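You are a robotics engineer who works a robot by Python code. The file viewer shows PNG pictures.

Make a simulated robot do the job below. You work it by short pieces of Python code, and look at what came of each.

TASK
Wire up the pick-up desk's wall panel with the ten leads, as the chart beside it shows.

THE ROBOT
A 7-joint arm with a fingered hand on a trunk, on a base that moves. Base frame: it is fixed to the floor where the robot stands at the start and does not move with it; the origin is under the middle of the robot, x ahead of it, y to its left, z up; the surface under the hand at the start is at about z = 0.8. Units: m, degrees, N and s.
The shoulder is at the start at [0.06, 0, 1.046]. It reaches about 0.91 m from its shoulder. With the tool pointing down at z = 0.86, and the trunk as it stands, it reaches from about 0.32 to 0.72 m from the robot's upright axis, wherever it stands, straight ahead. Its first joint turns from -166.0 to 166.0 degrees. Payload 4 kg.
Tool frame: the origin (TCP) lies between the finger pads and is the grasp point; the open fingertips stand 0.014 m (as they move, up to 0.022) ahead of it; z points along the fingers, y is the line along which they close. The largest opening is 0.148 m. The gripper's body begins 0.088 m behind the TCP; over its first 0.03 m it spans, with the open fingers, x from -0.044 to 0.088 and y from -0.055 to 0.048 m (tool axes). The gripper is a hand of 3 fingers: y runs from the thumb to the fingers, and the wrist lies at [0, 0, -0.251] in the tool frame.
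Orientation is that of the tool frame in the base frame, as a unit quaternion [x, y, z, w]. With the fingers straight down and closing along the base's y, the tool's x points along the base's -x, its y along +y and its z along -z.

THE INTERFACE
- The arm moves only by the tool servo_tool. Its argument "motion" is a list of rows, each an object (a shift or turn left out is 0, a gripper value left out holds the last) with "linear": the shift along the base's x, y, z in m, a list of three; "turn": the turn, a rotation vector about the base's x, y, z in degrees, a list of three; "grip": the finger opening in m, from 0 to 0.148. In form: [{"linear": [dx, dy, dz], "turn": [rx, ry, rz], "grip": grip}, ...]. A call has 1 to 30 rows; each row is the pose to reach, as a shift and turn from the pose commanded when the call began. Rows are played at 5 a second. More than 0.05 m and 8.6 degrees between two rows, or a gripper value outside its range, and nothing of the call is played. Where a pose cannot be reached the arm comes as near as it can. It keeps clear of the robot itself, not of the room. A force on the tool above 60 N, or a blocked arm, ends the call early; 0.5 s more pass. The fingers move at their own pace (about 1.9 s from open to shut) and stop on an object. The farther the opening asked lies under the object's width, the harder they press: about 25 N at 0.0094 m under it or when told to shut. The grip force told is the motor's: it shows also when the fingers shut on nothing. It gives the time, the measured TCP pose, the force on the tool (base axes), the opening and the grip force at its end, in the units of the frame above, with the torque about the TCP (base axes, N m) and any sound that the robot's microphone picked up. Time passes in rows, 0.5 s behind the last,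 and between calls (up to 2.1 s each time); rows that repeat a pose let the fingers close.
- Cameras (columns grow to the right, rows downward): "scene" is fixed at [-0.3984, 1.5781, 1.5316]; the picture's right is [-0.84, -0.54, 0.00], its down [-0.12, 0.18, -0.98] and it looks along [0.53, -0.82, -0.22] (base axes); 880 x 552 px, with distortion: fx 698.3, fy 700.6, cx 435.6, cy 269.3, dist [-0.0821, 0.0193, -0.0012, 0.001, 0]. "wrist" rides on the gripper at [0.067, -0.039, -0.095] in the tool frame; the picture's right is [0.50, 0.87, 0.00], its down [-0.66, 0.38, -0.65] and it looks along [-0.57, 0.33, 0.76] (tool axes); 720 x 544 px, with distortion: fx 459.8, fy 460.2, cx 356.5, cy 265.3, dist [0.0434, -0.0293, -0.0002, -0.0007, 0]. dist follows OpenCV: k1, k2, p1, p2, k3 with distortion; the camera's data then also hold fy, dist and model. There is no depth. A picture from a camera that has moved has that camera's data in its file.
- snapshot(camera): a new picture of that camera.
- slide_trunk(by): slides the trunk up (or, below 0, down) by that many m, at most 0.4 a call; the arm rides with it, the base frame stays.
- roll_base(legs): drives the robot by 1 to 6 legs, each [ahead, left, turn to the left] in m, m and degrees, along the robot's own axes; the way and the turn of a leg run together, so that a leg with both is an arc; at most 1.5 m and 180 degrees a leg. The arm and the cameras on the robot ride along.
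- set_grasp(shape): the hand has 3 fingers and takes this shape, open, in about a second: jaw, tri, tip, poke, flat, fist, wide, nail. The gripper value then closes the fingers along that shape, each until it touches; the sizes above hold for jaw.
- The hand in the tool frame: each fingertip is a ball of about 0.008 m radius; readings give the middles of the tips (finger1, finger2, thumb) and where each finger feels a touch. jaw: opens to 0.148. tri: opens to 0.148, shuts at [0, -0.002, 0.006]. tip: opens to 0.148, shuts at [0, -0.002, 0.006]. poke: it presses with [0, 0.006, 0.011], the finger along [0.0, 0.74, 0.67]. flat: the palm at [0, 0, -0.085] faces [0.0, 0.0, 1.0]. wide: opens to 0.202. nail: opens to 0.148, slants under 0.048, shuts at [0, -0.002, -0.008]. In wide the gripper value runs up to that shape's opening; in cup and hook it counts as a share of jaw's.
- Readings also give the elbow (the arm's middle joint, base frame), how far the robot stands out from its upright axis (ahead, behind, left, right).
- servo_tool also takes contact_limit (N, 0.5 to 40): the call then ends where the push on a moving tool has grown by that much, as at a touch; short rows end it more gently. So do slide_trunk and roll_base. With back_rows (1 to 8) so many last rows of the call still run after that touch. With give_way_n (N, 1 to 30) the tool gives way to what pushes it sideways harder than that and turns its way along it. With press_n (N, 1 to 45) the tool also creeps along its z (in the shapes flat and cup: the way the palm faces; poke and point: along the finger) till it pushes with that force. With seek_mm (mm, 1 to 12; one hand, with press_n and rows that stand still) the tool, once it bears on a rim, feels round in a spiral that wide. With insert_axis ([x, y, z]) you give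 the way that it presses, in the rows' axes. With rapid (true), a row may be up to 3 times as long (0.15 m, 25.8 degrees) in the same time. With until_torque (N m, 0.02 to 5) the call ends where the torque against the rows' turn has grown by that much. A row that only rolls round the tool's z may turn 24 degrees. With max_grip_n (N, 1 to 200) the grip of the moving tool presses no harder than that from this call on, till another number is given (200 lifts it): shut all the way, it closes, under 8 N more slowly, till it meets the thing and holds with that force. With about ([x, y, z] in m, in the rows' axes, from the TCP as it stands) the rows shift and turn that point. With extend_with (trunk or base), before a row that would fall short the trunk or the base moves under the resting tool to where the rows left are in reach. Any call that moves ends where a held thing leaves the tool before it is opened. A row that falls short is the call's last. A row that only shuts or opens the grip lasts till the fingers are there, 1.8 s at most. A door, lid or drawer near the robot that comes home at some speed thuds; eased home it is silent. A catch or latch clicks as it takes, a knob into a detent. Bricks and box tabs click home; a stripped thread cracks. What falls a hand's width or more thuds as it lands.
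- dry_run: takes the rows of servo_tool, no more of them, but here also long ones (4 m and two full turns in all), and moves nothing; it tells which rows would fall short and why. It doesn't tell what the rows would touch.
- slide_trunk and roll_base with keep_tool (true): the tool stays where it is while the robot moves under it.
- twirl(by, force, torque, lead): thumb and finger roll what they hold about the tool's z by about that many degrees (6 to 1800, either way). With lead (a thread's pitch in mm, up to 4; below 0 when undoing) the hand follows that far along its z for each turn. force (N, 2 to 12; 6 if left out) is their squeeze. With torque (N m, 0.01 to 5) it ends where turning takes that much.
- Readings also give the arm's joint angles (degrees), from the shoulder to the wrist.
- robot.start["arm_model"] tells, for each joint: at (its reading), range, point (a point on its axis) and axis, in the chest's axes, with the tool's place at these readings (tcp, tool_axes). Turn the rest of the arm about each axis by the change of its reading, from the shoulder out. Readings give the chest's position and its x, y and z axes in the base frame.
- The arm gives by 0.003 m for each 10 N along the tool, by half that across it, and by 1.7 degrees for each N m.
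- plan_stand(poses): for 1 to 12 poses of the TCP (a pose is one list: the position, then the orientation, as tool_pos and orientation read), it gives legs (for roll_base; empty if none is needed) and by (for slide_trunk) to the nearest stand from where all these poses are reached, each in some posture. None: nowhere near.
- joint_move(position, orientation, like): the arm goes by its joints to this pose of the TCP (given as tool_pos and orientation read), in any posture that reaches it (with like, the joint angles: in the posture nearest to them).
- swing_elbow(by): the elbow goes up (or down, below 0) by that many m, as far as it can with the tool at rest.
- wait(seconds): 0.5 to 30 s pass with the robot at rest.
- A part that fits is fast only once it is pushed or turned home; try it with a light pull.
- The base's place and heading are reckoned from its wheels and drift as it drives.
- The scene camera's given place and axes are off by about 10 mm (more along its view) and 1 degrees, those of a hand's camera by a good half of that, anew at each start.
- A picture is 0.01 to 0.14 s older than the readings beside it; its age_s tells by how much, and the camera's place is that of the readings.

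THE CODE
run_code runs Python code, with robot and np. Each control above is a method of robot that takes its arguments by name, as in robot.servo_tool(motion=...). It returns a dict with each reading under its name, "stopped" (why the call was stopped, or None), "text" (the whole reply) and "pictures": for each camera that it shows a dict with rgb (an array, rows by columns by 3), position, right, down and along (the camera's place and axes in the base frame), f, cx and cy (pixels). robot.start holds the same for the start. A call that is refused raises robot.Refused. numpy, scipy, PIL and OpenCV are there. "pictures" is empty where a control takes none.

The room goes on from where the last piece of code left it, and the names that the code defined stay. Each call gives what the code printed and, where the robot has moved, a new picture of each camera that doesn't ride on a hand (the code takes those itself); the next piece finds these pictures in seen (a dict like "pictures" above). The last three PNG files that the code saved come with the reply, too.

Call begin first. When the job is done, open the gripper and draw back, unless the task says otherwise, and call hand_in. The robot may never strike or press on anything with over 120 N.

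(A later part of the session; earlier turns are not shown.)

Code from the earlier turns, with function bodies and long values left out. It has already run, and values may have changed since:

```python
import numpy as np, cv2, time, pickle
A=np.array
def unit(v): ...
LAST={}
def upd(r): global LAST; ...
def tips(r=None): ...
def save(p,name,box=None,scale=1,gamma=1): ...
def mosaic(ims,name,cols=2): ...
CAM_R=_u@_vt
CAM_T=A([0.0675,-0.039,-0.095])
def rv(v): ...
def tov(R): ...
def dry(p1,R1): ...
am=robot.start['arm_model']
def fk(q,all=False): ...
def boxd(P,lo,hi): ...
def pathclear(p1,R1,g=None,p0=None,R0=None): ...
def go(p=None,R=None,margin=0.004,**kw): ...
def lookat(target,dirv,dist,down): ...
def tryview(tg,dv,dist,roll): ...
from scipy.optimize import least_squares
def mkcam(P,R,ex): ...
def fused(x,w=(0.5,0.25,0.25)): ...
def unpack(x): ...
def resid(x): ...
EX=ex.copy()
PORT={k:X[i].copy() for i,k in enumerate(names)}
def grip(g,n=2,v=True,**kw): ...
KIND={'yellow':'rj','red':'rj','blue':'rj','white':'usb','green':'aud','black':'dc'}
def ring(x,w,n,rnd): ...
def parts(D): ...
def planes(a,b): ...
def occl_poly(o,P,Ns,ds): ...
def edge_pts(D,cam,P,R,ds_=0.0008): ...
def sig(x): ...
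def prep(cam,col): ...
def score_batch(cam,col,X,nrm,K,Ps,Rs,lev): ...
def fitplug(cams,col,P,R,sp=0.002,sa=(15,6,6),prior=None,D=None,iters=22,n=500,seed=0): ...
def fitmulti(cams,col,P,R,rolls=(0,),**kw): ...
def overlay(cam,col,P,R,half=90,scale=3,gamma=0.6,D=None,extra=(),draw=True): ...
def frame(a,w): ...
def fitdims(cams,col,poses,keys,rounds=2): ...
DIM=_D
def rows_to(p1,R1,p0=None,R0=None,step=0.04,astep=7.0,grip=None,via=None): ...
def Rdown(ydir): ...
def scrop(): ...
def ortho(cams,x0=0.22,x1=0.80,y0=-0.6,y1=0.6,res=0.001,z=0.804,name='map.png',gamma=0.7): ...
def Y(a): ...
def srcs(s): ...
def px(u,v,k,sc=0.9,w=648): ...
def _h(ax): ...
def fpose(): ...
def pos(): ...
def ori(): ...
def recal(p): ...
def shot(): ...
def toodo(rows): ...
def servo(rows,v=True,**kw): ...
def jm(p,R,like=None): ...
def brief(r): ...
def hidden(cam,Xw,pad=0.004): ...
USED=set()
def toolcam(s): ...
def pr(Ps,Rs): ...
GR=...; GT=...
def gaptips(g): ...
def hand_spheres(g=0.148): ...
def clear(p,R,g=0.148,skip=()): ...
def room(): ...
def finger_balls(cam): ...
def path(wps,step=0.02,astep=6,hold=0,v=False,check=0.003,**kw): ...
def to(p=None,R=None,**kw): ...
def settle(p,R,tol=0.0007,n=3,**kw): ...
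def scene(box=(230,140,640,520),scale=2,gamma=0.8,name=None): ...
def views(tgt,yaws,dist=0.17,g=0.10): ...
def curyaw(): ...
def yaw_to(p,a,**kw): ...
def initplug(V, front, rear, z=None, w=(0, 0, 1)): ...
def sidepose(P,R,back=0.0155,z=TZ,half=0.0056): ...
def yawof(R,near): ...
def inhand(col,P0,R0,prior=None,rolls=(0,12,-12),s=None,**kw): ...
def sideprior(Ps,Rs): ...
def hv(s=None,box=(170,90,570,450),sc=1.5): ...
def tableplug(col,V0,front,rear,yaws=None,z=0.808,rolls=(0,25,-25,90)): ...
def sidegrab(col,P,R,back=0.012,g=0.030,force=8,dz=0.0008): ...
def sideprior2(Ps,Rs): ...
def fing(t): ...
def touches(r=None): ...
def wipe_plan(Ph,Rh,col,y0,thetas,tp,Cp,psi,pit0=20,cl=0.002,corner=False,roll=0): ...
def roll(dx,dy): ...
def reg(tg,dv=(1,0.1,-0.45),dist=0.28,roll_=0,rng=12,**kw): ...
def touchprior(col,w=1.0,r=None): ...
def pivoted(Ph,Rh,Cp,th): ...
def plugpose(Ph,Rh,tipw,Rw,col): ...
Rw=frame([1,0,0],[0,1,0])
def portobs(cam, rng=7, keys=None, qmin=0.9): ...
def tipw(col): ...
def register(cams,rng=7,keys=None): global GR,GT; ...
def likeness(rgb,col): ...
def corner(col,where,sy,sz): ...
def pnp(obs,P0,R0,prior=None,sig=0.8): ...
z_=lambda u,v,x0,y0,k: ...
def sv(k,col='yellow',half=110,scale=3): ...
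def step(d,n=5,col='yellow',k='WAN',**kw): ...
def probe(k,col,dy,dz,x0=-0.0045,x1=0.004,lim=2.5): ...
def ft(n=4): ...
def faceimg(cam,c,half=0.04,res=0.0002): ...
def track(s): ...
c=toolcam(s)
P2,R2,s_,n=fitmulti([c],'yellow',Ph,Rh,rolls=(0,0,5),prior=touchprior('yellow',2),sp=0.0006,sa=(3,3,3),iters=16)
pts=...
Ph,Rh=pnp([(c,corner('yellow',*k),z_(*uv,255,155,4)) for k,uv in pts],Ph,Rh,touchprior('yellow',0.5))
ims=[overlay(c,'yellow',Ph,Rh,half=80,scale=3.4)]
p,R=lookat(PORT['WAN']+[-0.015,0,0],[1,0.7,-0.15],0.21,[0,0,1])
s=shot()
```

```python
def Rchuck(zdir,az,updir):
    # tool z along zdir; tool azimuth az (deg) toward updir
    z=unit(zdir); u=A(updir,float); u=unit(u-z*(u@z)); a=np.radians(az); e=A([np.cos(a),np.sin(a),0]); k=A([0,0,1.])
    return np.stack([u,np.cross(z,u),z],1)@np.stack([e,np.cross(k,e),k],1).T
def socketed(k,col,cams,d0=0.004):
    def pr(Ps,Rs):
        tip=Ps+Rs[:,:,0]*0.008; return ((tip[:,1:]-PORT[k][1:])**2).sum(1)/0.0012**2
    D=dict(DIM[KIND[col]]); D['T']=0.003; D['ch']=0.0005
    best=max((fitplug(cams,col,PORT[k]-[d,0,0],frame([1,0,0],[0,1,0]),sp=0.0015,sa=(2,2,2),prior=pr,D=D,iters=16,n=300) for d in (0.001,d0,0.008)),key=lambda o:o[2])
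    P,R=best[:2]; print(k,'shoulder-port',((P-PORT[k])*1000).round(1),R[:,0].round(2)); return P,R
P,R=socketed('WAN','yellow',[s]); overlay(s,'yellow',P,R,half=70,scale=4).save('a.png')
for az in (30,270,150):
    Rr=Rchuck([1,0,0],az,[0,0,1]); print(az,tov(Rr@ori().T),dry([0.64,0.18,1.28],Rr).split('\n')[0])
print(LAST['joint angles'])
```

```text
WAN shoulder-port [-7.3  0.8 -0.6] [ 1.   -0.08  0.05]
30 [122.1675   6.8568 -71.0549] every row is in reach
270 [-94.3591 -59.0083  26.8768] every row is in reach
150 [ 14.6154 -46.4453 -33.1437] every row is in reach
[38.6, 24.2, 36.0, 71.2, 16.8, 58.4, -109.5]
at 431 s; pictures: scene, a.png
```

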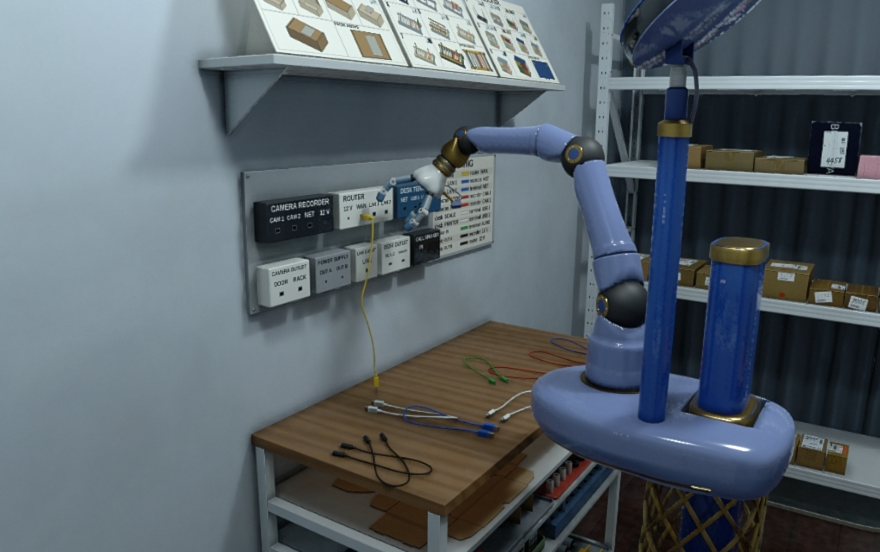

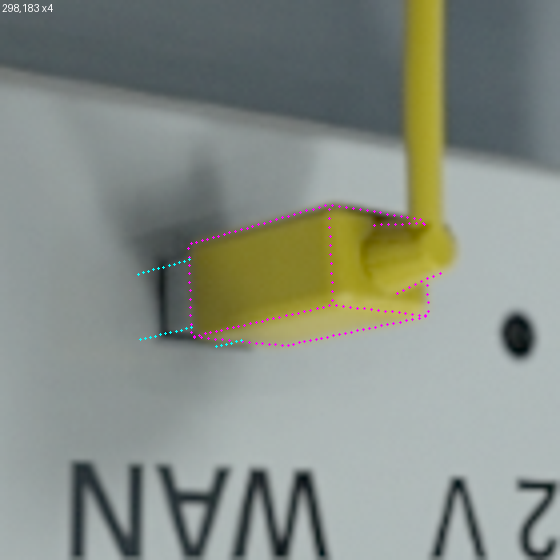

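```python
Rr=Rchuck([1,0,0],270,[0,0,1])
pg=P-Rr@A([0,-0.0012,0.022]); print(pg)
to(pg-[0.08,0,0],Rr,grip=0.036,step=0.03,astep=8,hold=2); print(LAST['joint angles']); s=shot(); register([s],8)
to(pg-[0.02,0,0],Rr,step=0.015); to(pg,Rr,step=0.005,hold=1,contact_limit=2,v=True); print(settle(pg,Rr,n=1))
s=shot(); ims=[overlay(s,'yellow',P,R,half=120,scale=2.5)]
grip(0,n=3,max_grip_n=15); print(tips())
s=shot(); ims.append(overlay(s,'yellow',P,R,half=120,scale=2.5))
x0=pos()[0]
for i in range(14):
    r=servo([{'linear':[0.001,0,0]}]*3,v=False); F=A(r['mean force']); print(round((pos()[0]-x0)*1000,1),F,r['finger_gap'],[l for l in r['text'].split('\n') if l.startswith('heard')])
    if F[0]<-18: break
s=shot(); ims.append(overlay(s,'yellow',P,R,half=120,scale=2.5,draw=False)); mosaic(ims,'m.png',3)
```

```text
[0.7186 0.1824 1.2783]
[-77.2, 39.8, -91.5, 128.7, -15.4, -48.2, -128.6]
register ['OUTB', 'CNET', 'C12', 'OUTA'] [ 0.49 -1.16 -0.5   0.14] max res 0.2
t=439 pos=[0.7184 0.1837 1.2779] F=[0.7, 0.6, 0.8] gap=0.0354 gf=0.1
[-0.0002 -0.0004  0.0007]
t=442 pos=[0.7198 0.1826 1.2777] F=[0.27, -0.15, 0.11] gap=0.0130 gf=15.3 touch:[[.0074,.0037,.0061],[-.0081,.0048,.0059],[-.0006,-.0077,.0052]]
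[[ 0.0114  0.006   0.0056]
 [-0.012   0.0068  0.0053]
 [ 0.0002 -0.0134  0.0051]]
-0.1 [ 1.32  0.02 -0.22] 0.013 []
0.4 [-2.61  0.26 -0.13] 0.013 []
-0.3 [-3.38  0.45 -0.39] 0.013 []
0.4 [-6.82  1.08 -0.31] 0.013 []
0.4 [-8.07  0.76 -0.12] 0.0131 []
1.1 [-9.89  0.93 -0.06] 0.0131 []
1.4 [-10.24  -0.34  -0.11] 0.0131 []
1.6 [-12.31   0.02  -0.45] 0.0131 []
1.7 [-12.89   0.24  -0.32] 0.0131 []
1.8 [-13.55   0.81  -0.01] 0.0133 []
5.4 [-9.95  0.56  0.18] 0.0133 ['heard: snap']
5.5 [-12.19   0.24   0.25] 0.0133 []
5.5 [-13.05   0.28  -0.28] 0.0133 []
5.7 [-12.84   0.19   0.23] 0.0133 []
at 452 s; pictures: scene, m.png
```

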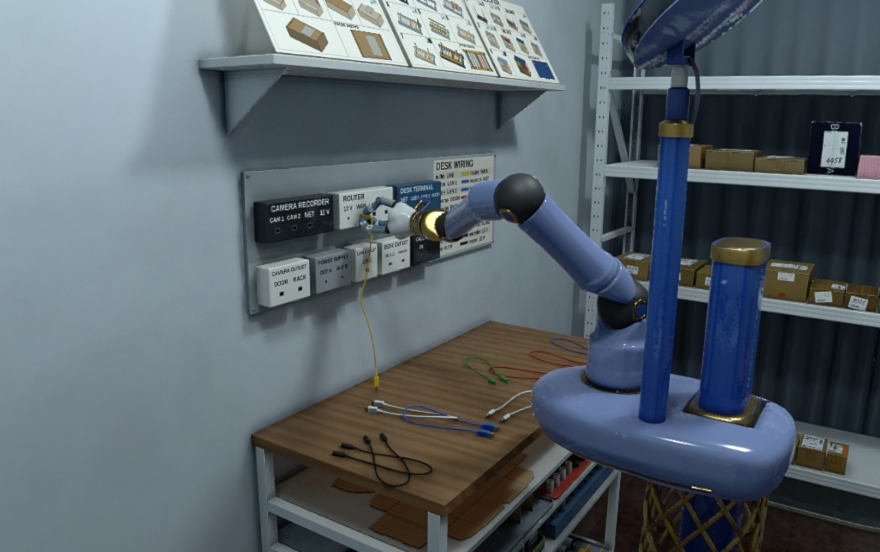

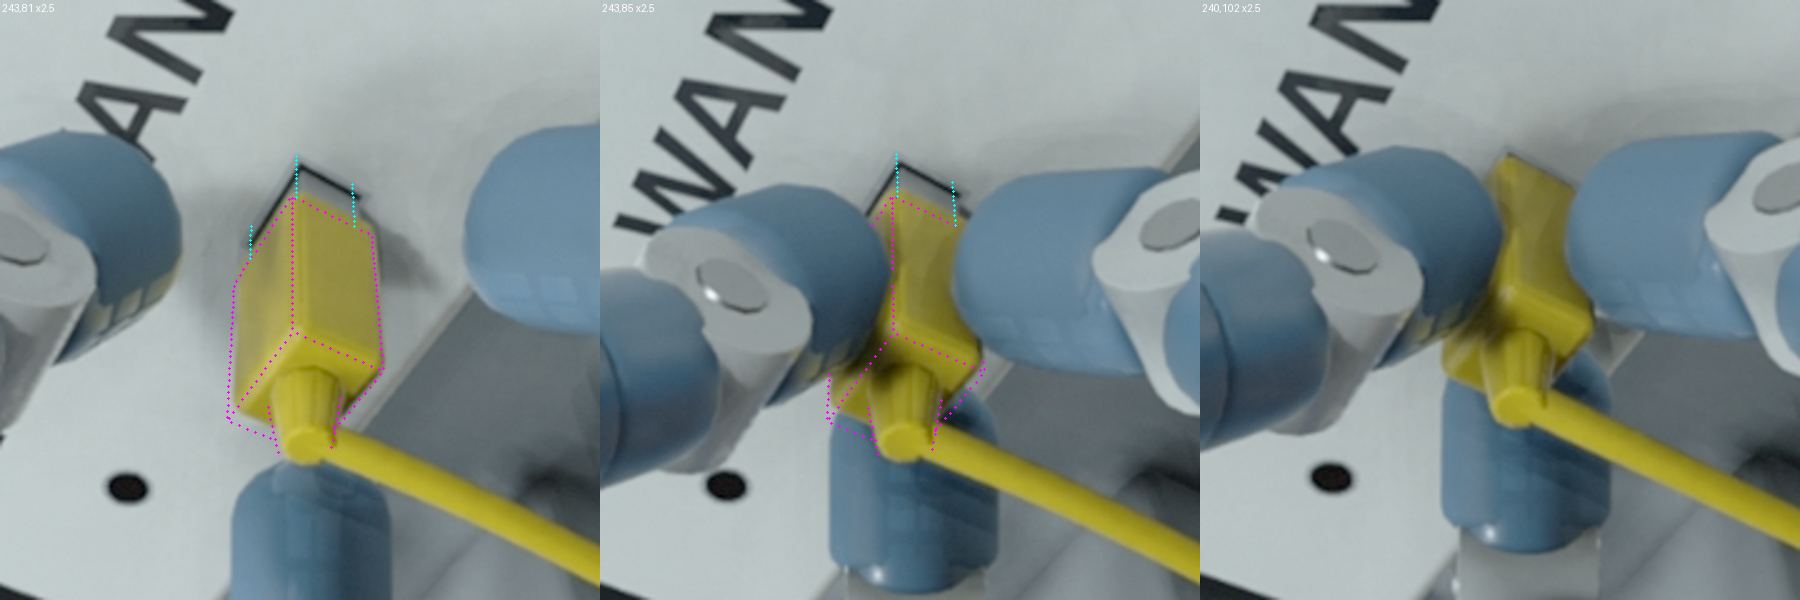

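```python
for i in range(8):
    r=servo([{'linear':[-0.001,0,0]}]*3,v=False); F=A(r['mean force']); print(round((pos()[0]-x0)*1000,1),F,[l for l in r['text'].split('\n') if l.startswith('heard')])
    if F[0]>2.5: break
grip(0.034); to(pos()+[-0.06,0,0],step=0.012,hold=2,grip=0.034)
grip(0.09,v=False); to(pos()+[0.01,0,0],hold=2)
s=shot(); P,R=socketed('WAN','yellow',[s]); overlay(s,'yellow',P,R,half=70,scale=4).save('a.png')
```

```text
5.8 [-13.07   0.48  -0.14] []
5.8 [-12.68   0.75   0.13] []
5.6 [-10.53  -0.35   0.23] []
5.1 [-7.21 -0.52  0.28] []
5.0 [-7.12 -0.86  0.04] []
4.6 [-4.57 -2.05  0.13] []
4.4 [-1.45 -1.16  0.67] []
4.5 [-1.66 -1.38  0.79] []
t=458 pos=[0.7256 0.1823 1.2767] F=[-1.16, -0.72, 0.47] gap=0.0356 gf=0.0
WAN shoulder-port [ 0.1  0.7 -1.3] [ 1.   -0.04  0.04]
at 462 s; pictures: scene, a.png
```

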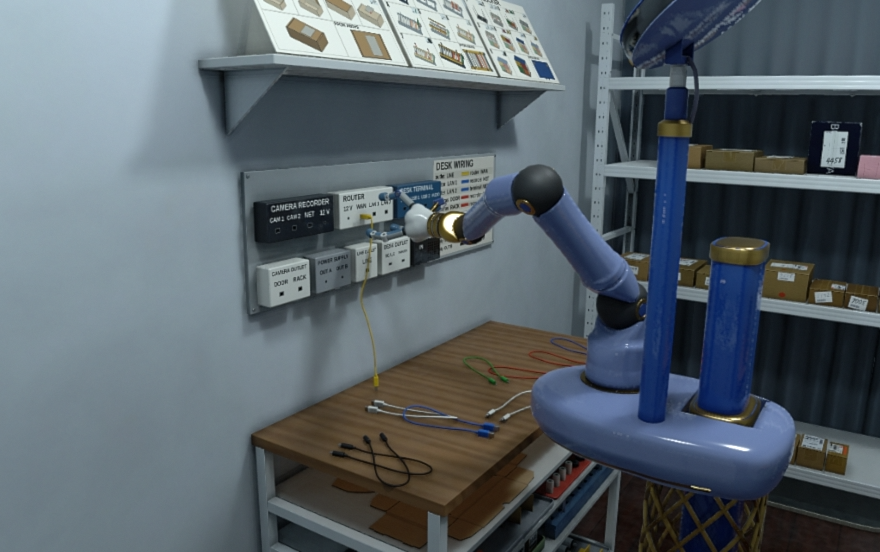

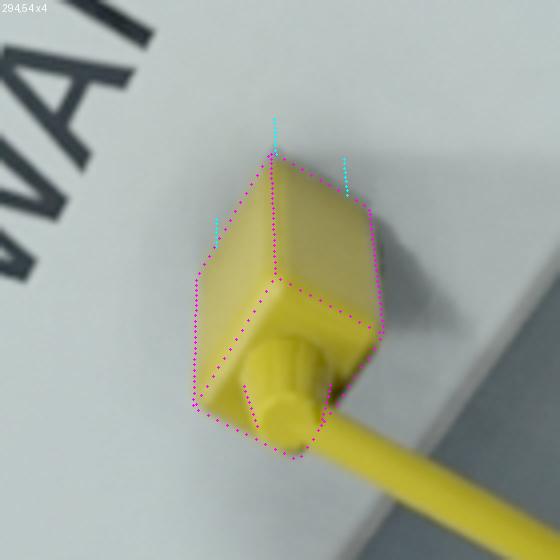

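```python
USED.add('WAN')
def Rhang(az,tilt=25,hd=0):
    # hand pointing down, tilted toward heading hd; finger az on the near side
    h=A([np.cos(np.radians(hd)),np.sin(np.radians(hd)),0]); t=np.radians(tilt)
    return Rchuck(h*np.sin(t)+A([0,0,-np.cos(t)]),az,-h)
def cview(tgt,R,dist=0.18,du=0,**kw):
    p=A(tgt)-R@(CAM_T+EX[:3]/1000+CAM_R[:,2]*dist+CAM_R[:,1]*du); to(p,R,hold=2,**{'step':0.03,'astep':8,**kw}); return shot()
to([0.60,0.18,1.2],ori(),step=0.03)
R1_=Rhang(270,35,0); print(tov(R1_@ori().T),dry([0.60,0.18,1.0],R1_).split('\n')[0])
R2_=Rhang(30,35,0); print(tov(R2_@ori().T),dry([0.60,0.18,1.0],R2_).split('\n')[0]); print(LAST['joint angles'])
```

```text
[159.5747   0.3149 -83.0717] every row is in reach
[ 54.9379  49.829  -28.7407] every row is in reach
[-73.7, 47.9, -83.2, 140.1, -5.0, -62.5, -129.9]
at 463 s; pictures: scene
```

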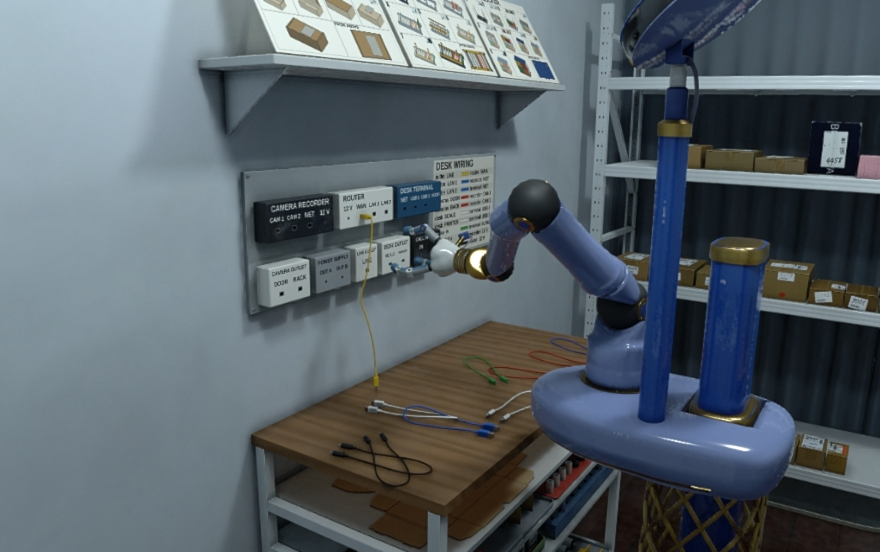

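```python
LIM=A(am['range'])
def ik(p,R,q0,wt=None):
    h=GR@_h(LAST['chest axes']); c=GR@A(LAST['chest position'])+GT; pl=h.T@(A(p)-c); Rl=h.T@R; q0=A(q0,float); wt=A(wt if wt is not None else [0.002,0.002,0.05,0.002,0.01,0.002,0.002])
    def f(q):
        P,Q=fk(q); return np.r_[(P-pl)*1000,tov(Q@Rl.T)*3,(q-q0)*wt]
    s=least_squares(f,np.clip(q0,LIM[:,0]+3,LIM[:,1]-3),bounds=(LIM[:,0]+2,LIM[:,1]-2)); return s.x,np.linalg.norm(s.fun[:6])
def home(yaw,p=None,tilt=0):
    c=GR@A(LAST['chest position'])+GT; p=A([0.47,c[1],1.08]) if p is None else A(p)
    R=rv([0,-tilt,0])@Y(yaw); q,e=ik(p,R,[0,20,0,100,0,60,-90-yaw]); return jm(p,R,q)
to([0.52,0.17,1.12],Rchuck([1,0,-0.6],270,[0,0,1]),step=0.03,astep=8)
home(30)
tg=A([0.715,0.18,0.855])
V=[cview(tg,Rhang(30,35,h),0.19,grip=0.09) for h in (-45,10)]; print(LAST['joint angles'])
mosaic([save(s,None,None,1,0.7) for s in V],'m.png',2)
```

```text
t=468 pos=[0.47   0.156  1.0808] F=[-0.3, -0.7, 0.0] gap=0.0889 gf=0.1 [-1.0, 13.3, -0.8, 108.0, 0.2, 58.7, -120.2]
[8.2, 48.8, 3.2, 101.1, -63.6, -8.1, -71.6]
at 472 s; pictures: scene, m.png
```

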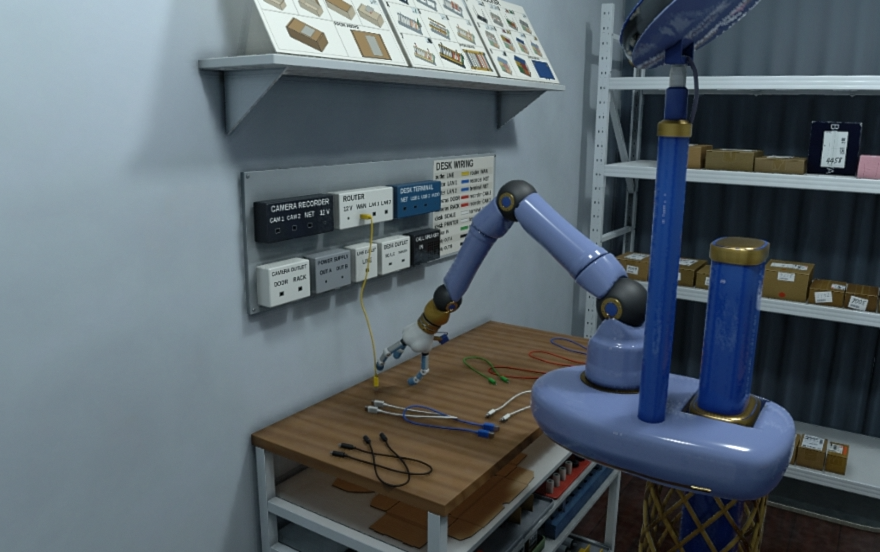

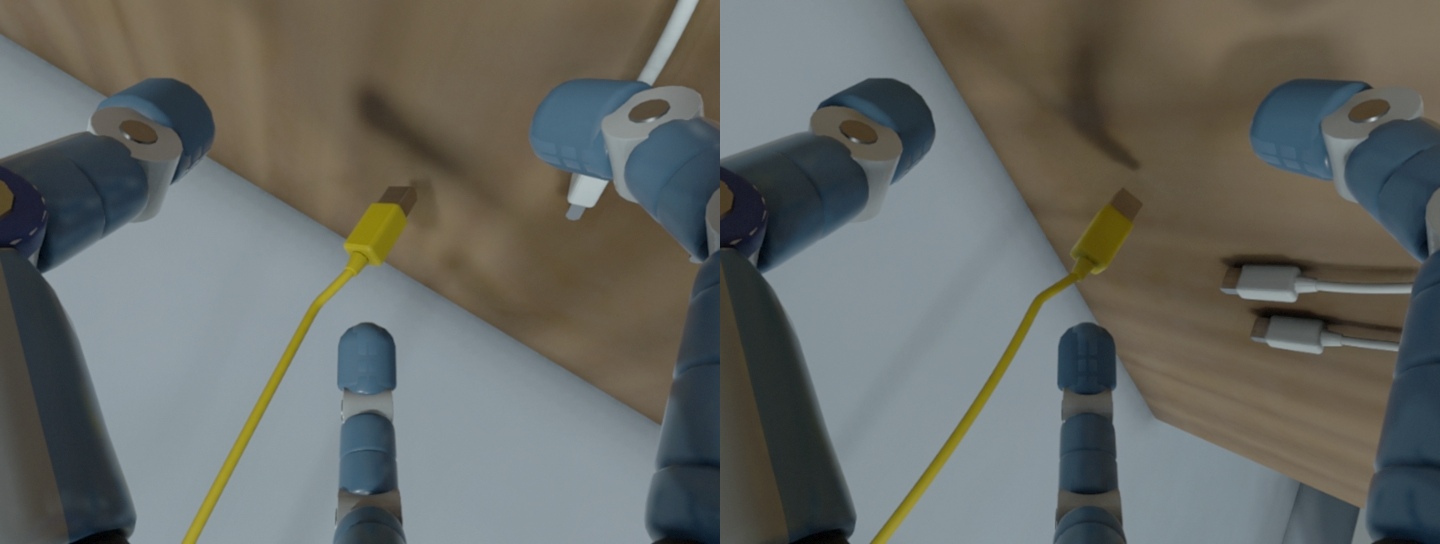

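```python
P,R=initplug(V,[(391,207),(1120-720,212)],[(364,252),(1090-720,258)],w=(0,1,0)); print(P,R[:,0])
P,R,s_,n=fitmulti(V,'yellow',P,R,rolls=(0,30,60,90,120,150)); print(P,R[:,0],R[:,1],s_/n)
s=shot(); V.append(s)
mosaic([overlay(c,'yellow',P,R,half=70,scale=3.5) for c in V],'m.png',3)
```

```text
[0.7072 0.1781 0.8261] [-0.0235 -0.0434 -0.9988]
[0.7079 0.1788 0.8288] [ 0.0005 -0.0046 -1.    ] [ 0.6051 -0.7961  0.004 ] 0.5262694678608415
at 472 s; pictures: m.png
```

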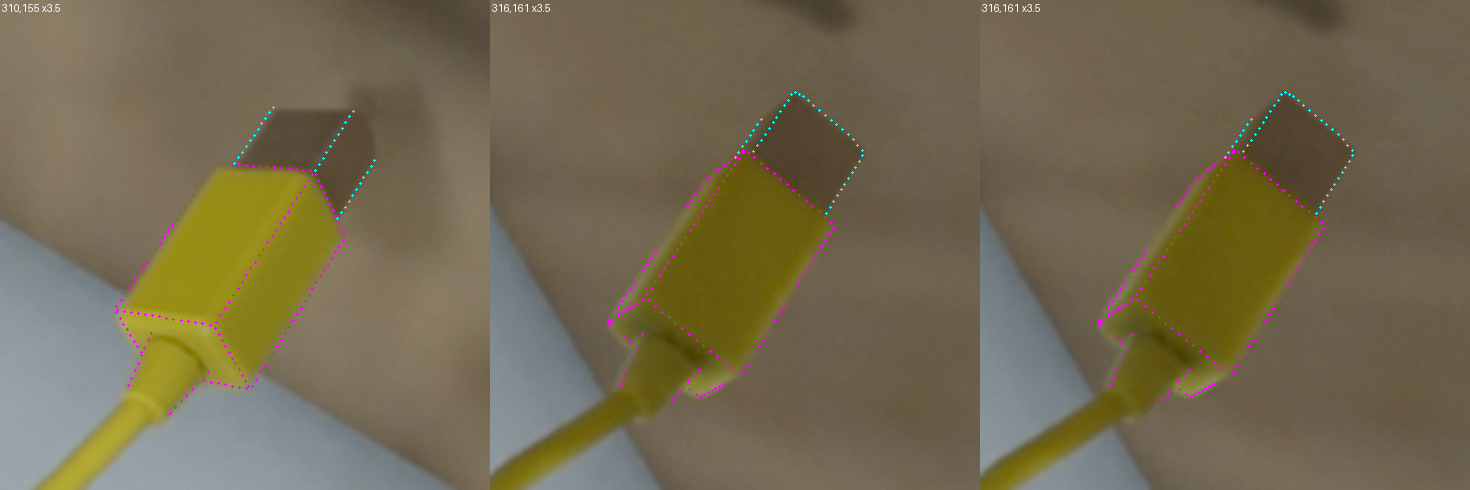

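```python
def hangpose(P,R,tilt,near=0,ring=0.0165,az=30,hd=None):
    n=R[:,2]; h=np.degrees(np.arctan2(n[1],n[0])); h=h+180*np.round((near-h)/180)
    if hd is not None: h=hd
    Rg=Rhang(az,tilt,h); e=A([np.cos(np.radians(az)),np.sin(np.radians(az)),0])
    return P-ring*R[:,0]-Rg@(e*0.0012+[0,0,0.0055]),Rg,h
pg,Rg,h=hangpose(P,R,24); print(pg,h); hv_=A([np.cos(np.radians(h)),np.sin(np.radians(h)),0])
to(pg-0.05*hv_+[0,0,0.005],Rg,grip=0.04,step=0.02); grip(0.04,v=False)
to(pg,Rg,step=0.008,hold=3,v=True); s=shot(); ims=[overlay(s,'yellow',P,R,half=150,scale=2)]
pg,Rg,h=hangpose(P,R,10)
to(pg,Rg,step=0.008,astep=3,hold=5,v=True); s=shot(); ims.append(overlay(s,'yellow',P,R,half=150,scale=2)); ims.append(scene((330,290,430,410),5)); mosaic(ims,'m.png',3)
```

```text
[0.7069 0.1782 0.8508] 37.23484329479331
t=476 pos=[0.7063 0.1782 0.8509] F=[0.05, 0.2, -0.13] gap=0.0399 gf=0.0
t=478 pos=[0.7091 0.1782 0.8515] F=[-0.21, -0.1, -0.1] gap=0.0399 gf=0.1
at 478 s; pictures: scene, m.png
```

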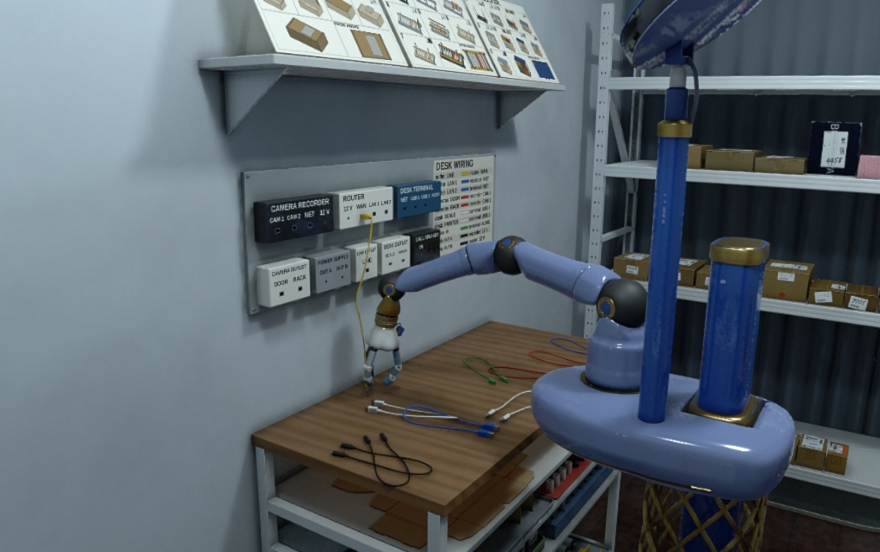

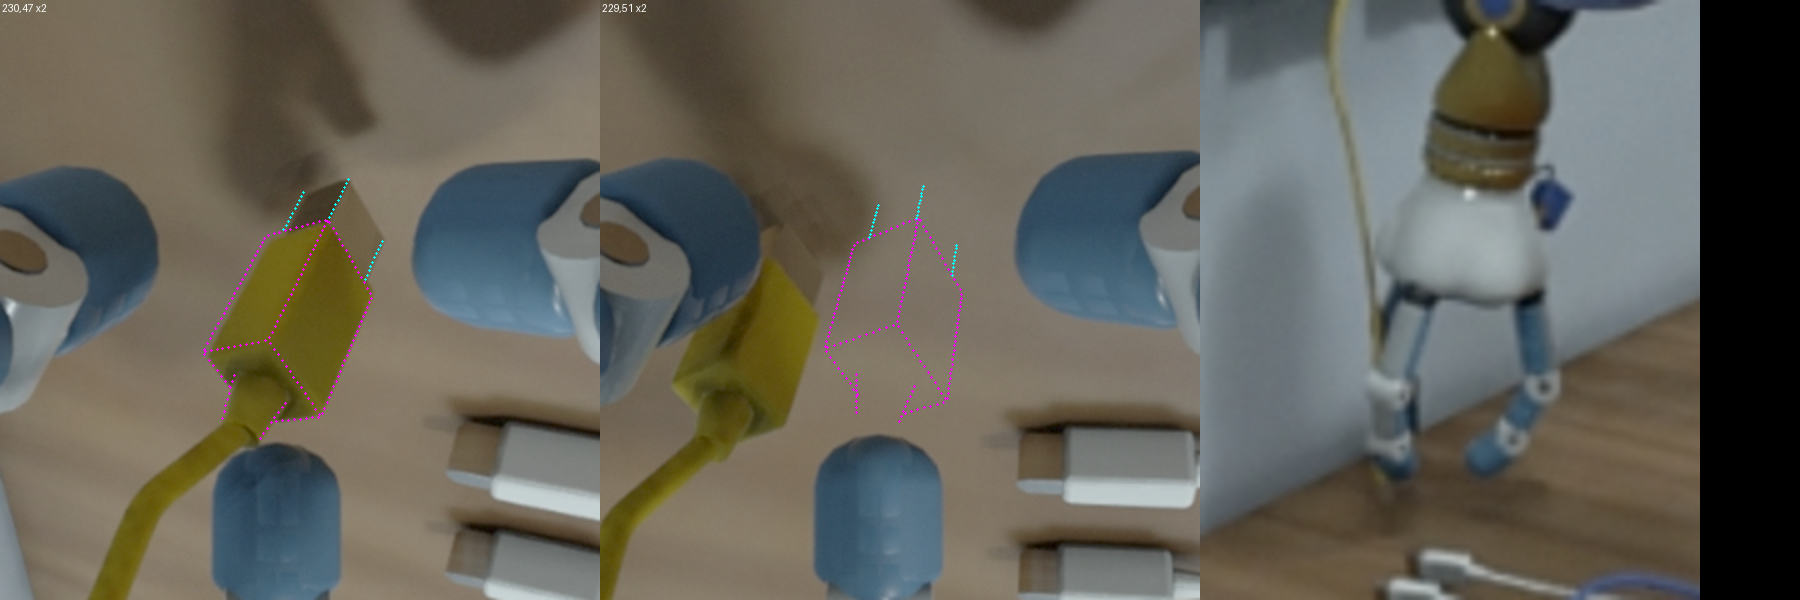

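```python
pg,Rg,h=hangpose(P,R,22)
to(pg,Rg,step=0.008,astep=2,hold=5); upd(robot.wait(seconds=3)); s=shot(); upd(robot.wait(seconds=0.6)); s2=shot()
P1,R1,s_,n=fitmulti([s2],'yellow',P,R,rolls=(0,15,-15),sp=0.001,sa=(8,2,2),prior=lambda Ps,Rs:((Ps[:,2]-P[2])/0.0005)**2); print(P1,R1[:,0],R1[:,1],s_/n)
mosaic([overlay(s,'yellow',P,R,half=130,scale=2),overlay(s2,'yellow',P1,R1,half=130,scale=2)],'m.png',2)
```

```text
[0.7238 0.1874 0.8292] [-0.0046 -0.0369 -0.9993] [ 0.5672 -0.8231  0.0278] 0.5050114100425521
at 484 s; pictures: scene, m.png
```

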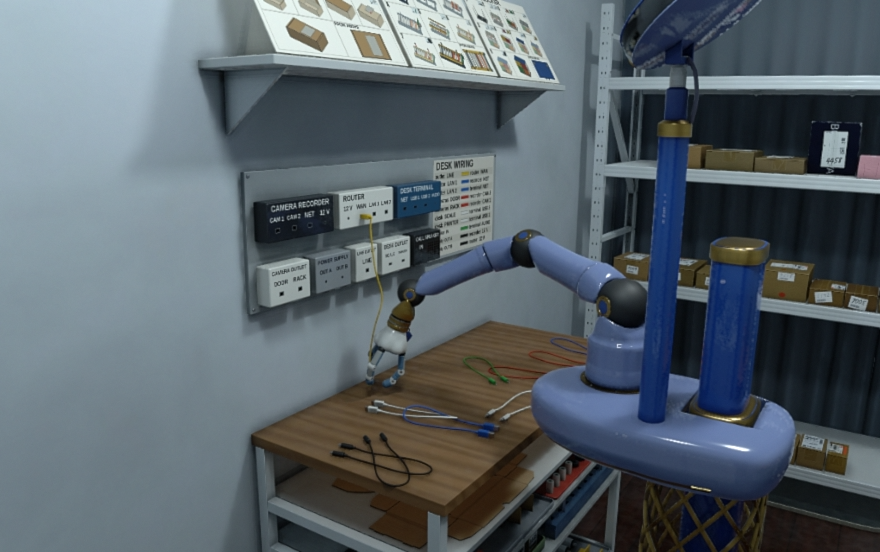

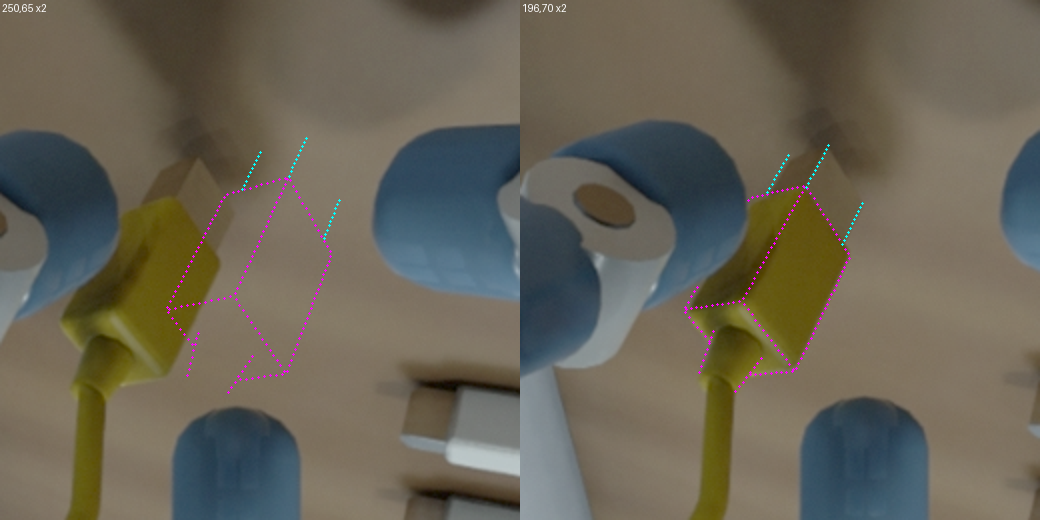

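```python
def trackhang(col,P,R,s=None,sp=0.004):
    s=s or shot()
    pr=lambda Ps,Rs:((Ps[:,2]-P[2])/0.0006)**2+((1+Rs[:,2,0])*2/np.radians(4)**2)
    P1,R1,s_,n=fitmulti([s],col,P,R,rolls=(0,20,-20,0),sp=sp,sa=(10,2,2),prior=pr); print('hang',P1,R1[:,0].round(2),R1[:,1].round(2),round(s_/n,2)); return P1,R1,s
P,R=P1,frame([0,0,-1],R1[:,1]); ims=[]
for it in range(2):
    pg,Rg,h=hangpose(P,R,28); to(pg,Rg,step=0.005,astep=2,hold=6)
    P1,R1,s=trackhang('yellow',P,R); ims.append(overlay(s,'yellow',P1,R1,half=130,scale=2,extra=[P])); d=np.linalg.norm(P1-P); P,R=P1,frame([0,0,-1],R1[:,1])
    if d<0.002: break
ims.append(scene((330,200,430,410),2.5)); mosaic(ims,'m.png',3)
```

```text
hang [0.7233 0.1923 0.8283] [ 0.01 -0.02 -1.  ] [ 0.65 -0.76  0.02] 0.57
hang [0.7196 0.194  0.8279] [ 0.   -0.06 -1.  ] [ 0.59 -0.8   0.05] 0.62
at 489 s; pictures: scene, m.png
```

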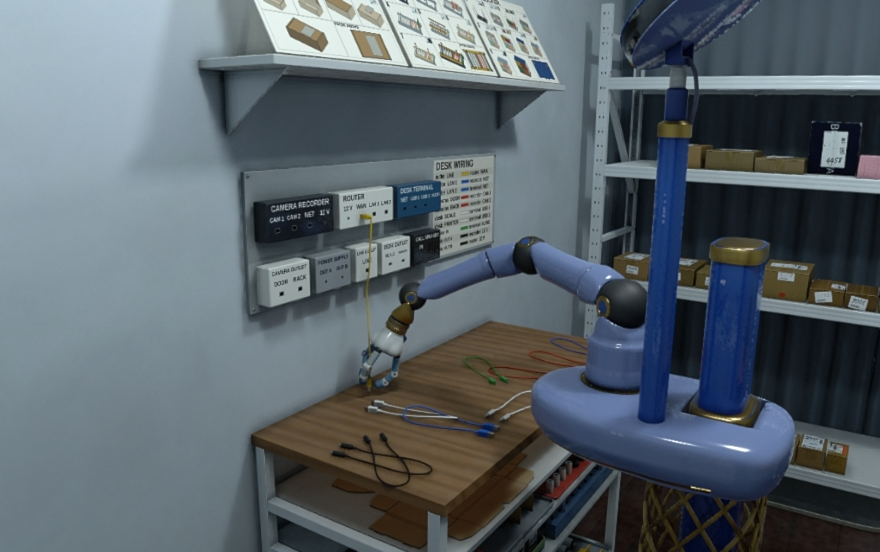

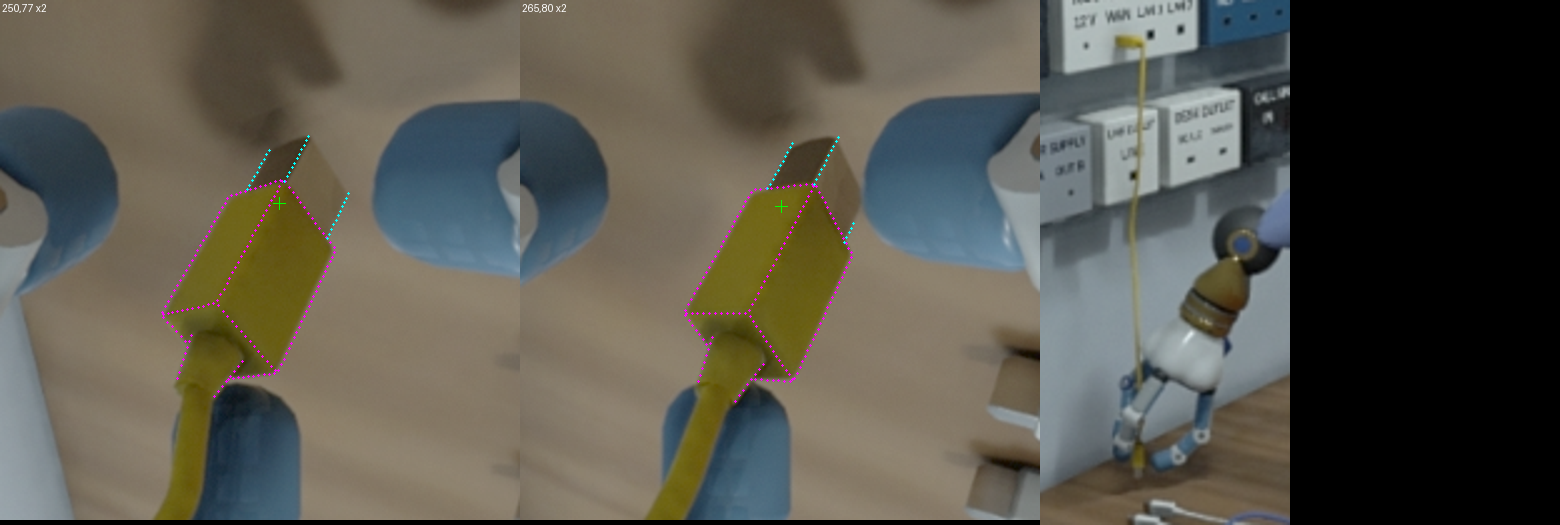

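```python
pg,Rg,h=hangpose(P,R,26); to(pg,Rg,step=0.005,astep=2,hold=2); s0_=shot()
grip(0,n=3,max_grip_n=12); print(tips()); 
to(pos()+[-0.01,0,0.03],step=0.01,hold=2,v=True)
s=shot(); c=toolcam(s)
Ph0,Rh0=Rg.T@(P-pg),Rg.T@R
Ph,Rh,s_,n=fitmulti([c],'yellow',Ph0,Rh0,rolls=(0,15,-15),prior=touchprior('yellow',0.5),sp=0.0015,sa=(8,6,6)); print(Ph0,Ph,Rh[:,0],Rh[:,1],s_/n)
mosaic([overlay(s0_,'yellow',P,R,half=100,scale=3),overlay(c,'yellow',Ph,Rh,half=80,scale=3.75,draw=False),overlay(c,'yellow',Ph,Rh,half=80,scale=3.75)],'m.png',3)
```

```text
t=492 pos=[0.7183 0.1926 0.8492] F=[-0.03, -0.16, -0.05] gap=0.0142 gf=8.4 touch:[[.0064,.0023,.0062],[-.005,.001,.0031],[.0019,-.0094,.0037]]
[[ 0.009   0.0071  0.0035]
 [-0.0089  0.0041  0.0026]
 [ 0.0003 -0.0112  0.0039]]
t=493 pos=[0.7082 0.1926 0.8793] F=[0.22, 0.49, 0.28] gap=0.0138 gf=9.0 touch:[[.0069,.0008,.0048],[-.0029,.0024,.0035],[.0021,-.0102,.0037]]
[0.0073 0.0042 0.0203] [ 0.0026 -0.0013  0.0192] [-0.0023  0.0528  0.9986] [ 0.8    -0.5991  0.0335] 0.43074019026021954
at 493 s; pictures: scene, m.png
```

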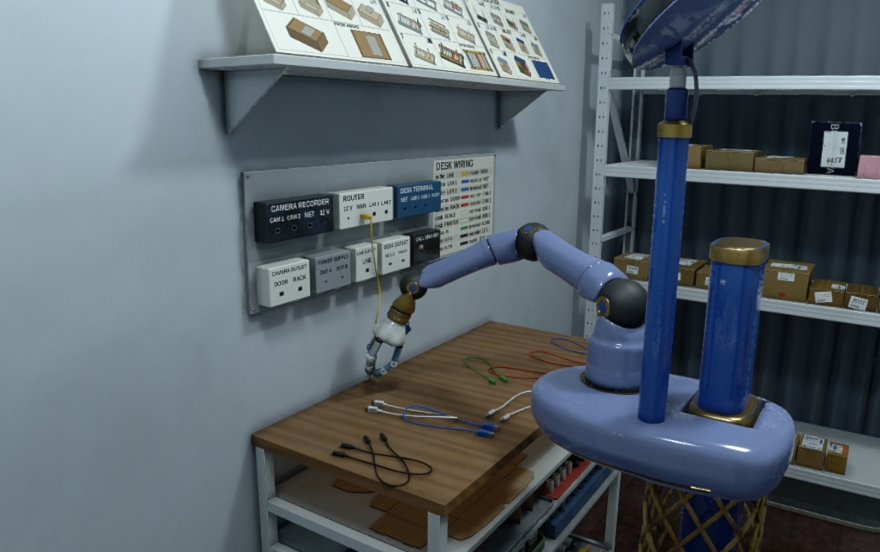

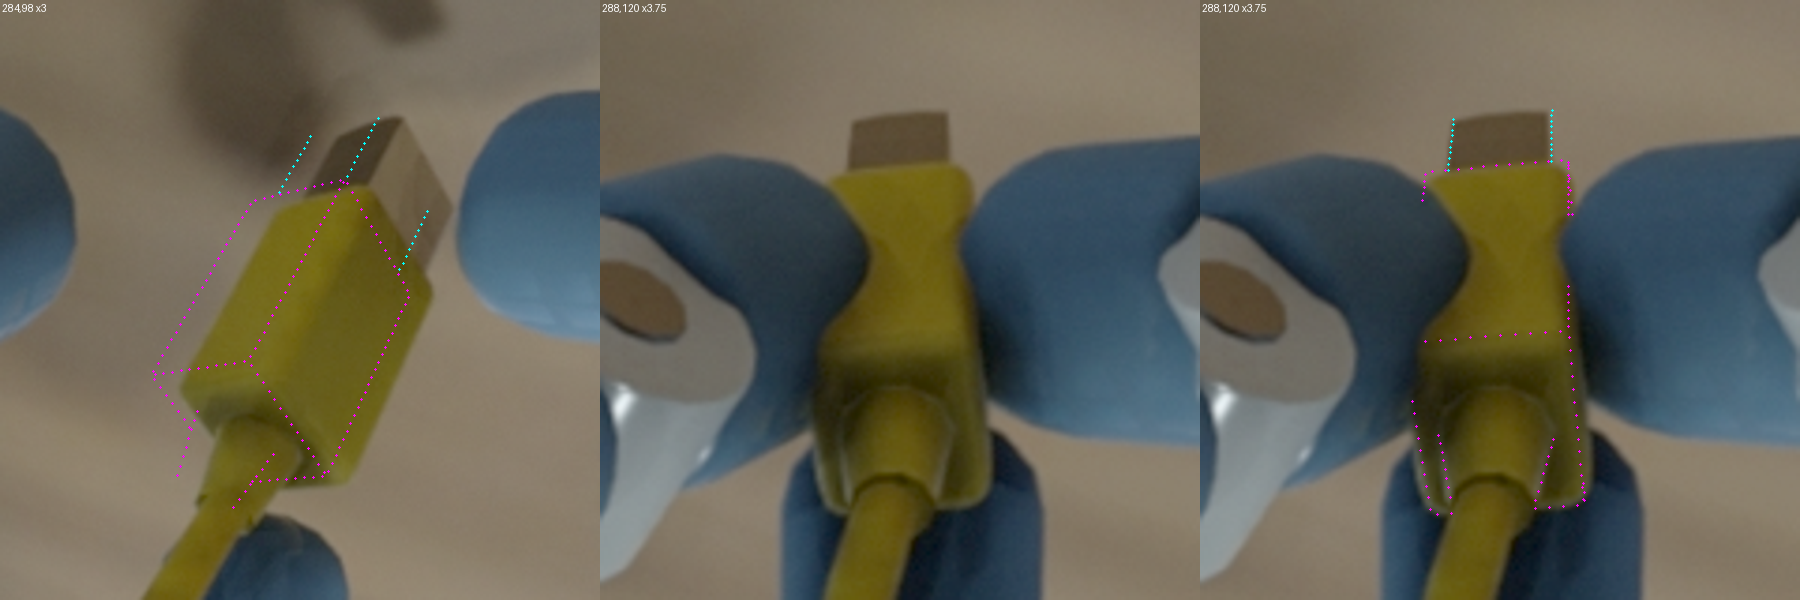

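```python
def insR(Rh,gap=210):
    g=A([np.cos(np.radians(gap)),np.sin(np.radians(gap)),0])
    return min((frame([1,0,0],[0,sg,0]) for sg in(1,-1)),key=lambda Rw:(Rw@Rh.T@g)[2])
Rw=insR(Rh); p,R=plugpose(Ph,Rh,PORT['LINE']-[0.06,0,0],Rw,'yellow'); print(p,R)
Rv=rv([0,90,0])@R; y0=yawof(ori(),60); y1=yawof(Rv,-150); print(y0,y1,LAST['joint angles'])
T15=rv([0,-15,0])
path([([0.66,0.18,1.0],T15@Y(y0))]+[([0.64,0.17,1.08],T15@Y(y0+(y1-y0)*k/3)) for k in(1,2,3)],step=0.02,astep=7,v=True)
ims=[scene((320,170,480,400),2.6)]; print(LAST['joint angles'])
path([([0.63,0.165,1.12],rv([0,35,0])@R),(p,R)],step=0.02,astep=6,hold=3,v=True); print(LAST['joint angles'])
ims.append(scene((320,170,480,400),2.6)); s=shot(); ims.append(save(s,None,gamma=0.7)); mosaic(ims,'m.png',3)
```

```text
[0.6549 0.1573 1.1353] [[-0.0023  0.0528  0.9986]
 [ 0.8    -0.5991  0.0335]
 [ 0.6     0.7989 -0.0409]]
69.29104421966971 -126.87172449343201 [34.0, 72.7, 57.9, 77.1, -60.1, 38.9, -127.0]
t=501 pos=[0.6416 0.1713 1.0814] F=[-0.3, -0.6, 0.2] gap=0.0091 gf=8.5 touch:[[.0057,.0019,.0056],[-.0032,.0006,.0029],[.0008,-.0087,.0045]]
[15.9, 33.1, 26.5, 82.7, -19.2, 53.1, 51.2]
t=505 pos=[0.6532 0.1562 1.1348] F=[0.02, 0.51, 0.33] gap=0.0087 gf=8.7 touch:[[.0062,.002,.0047],[-.0028,.0018,.0044],[.0004,-.0093,.0049]]
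[-18.9, 29.0, -22.6, 130.7, -4.0, -65.9, 48.9]
at 505 s; pictures: scene
```

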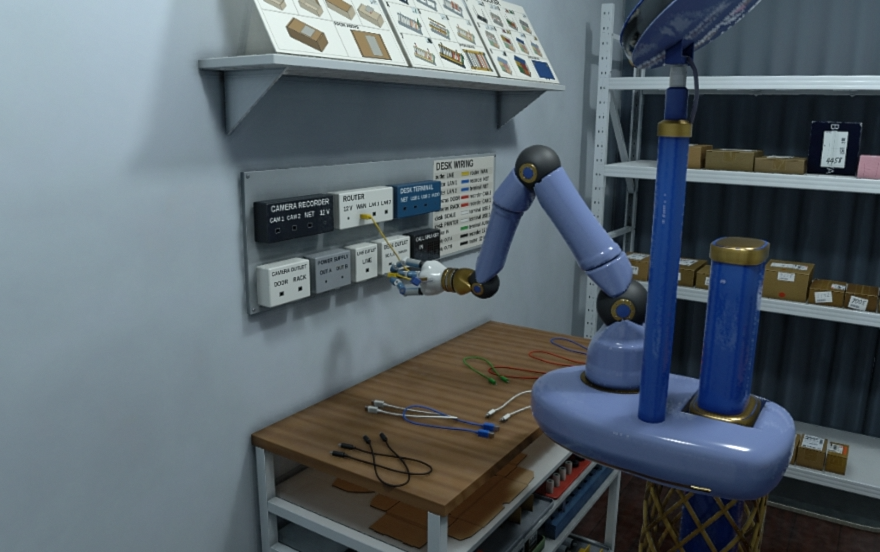

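```python
scene((350,200,490,320),7,name='a.png'); save(s,'b.png',gamma=0.7,scale=1.4); mosaic(ims[:1],'m.png',1)
```

```text
at 505 s; pictures: a.png, b.png, m.png
```

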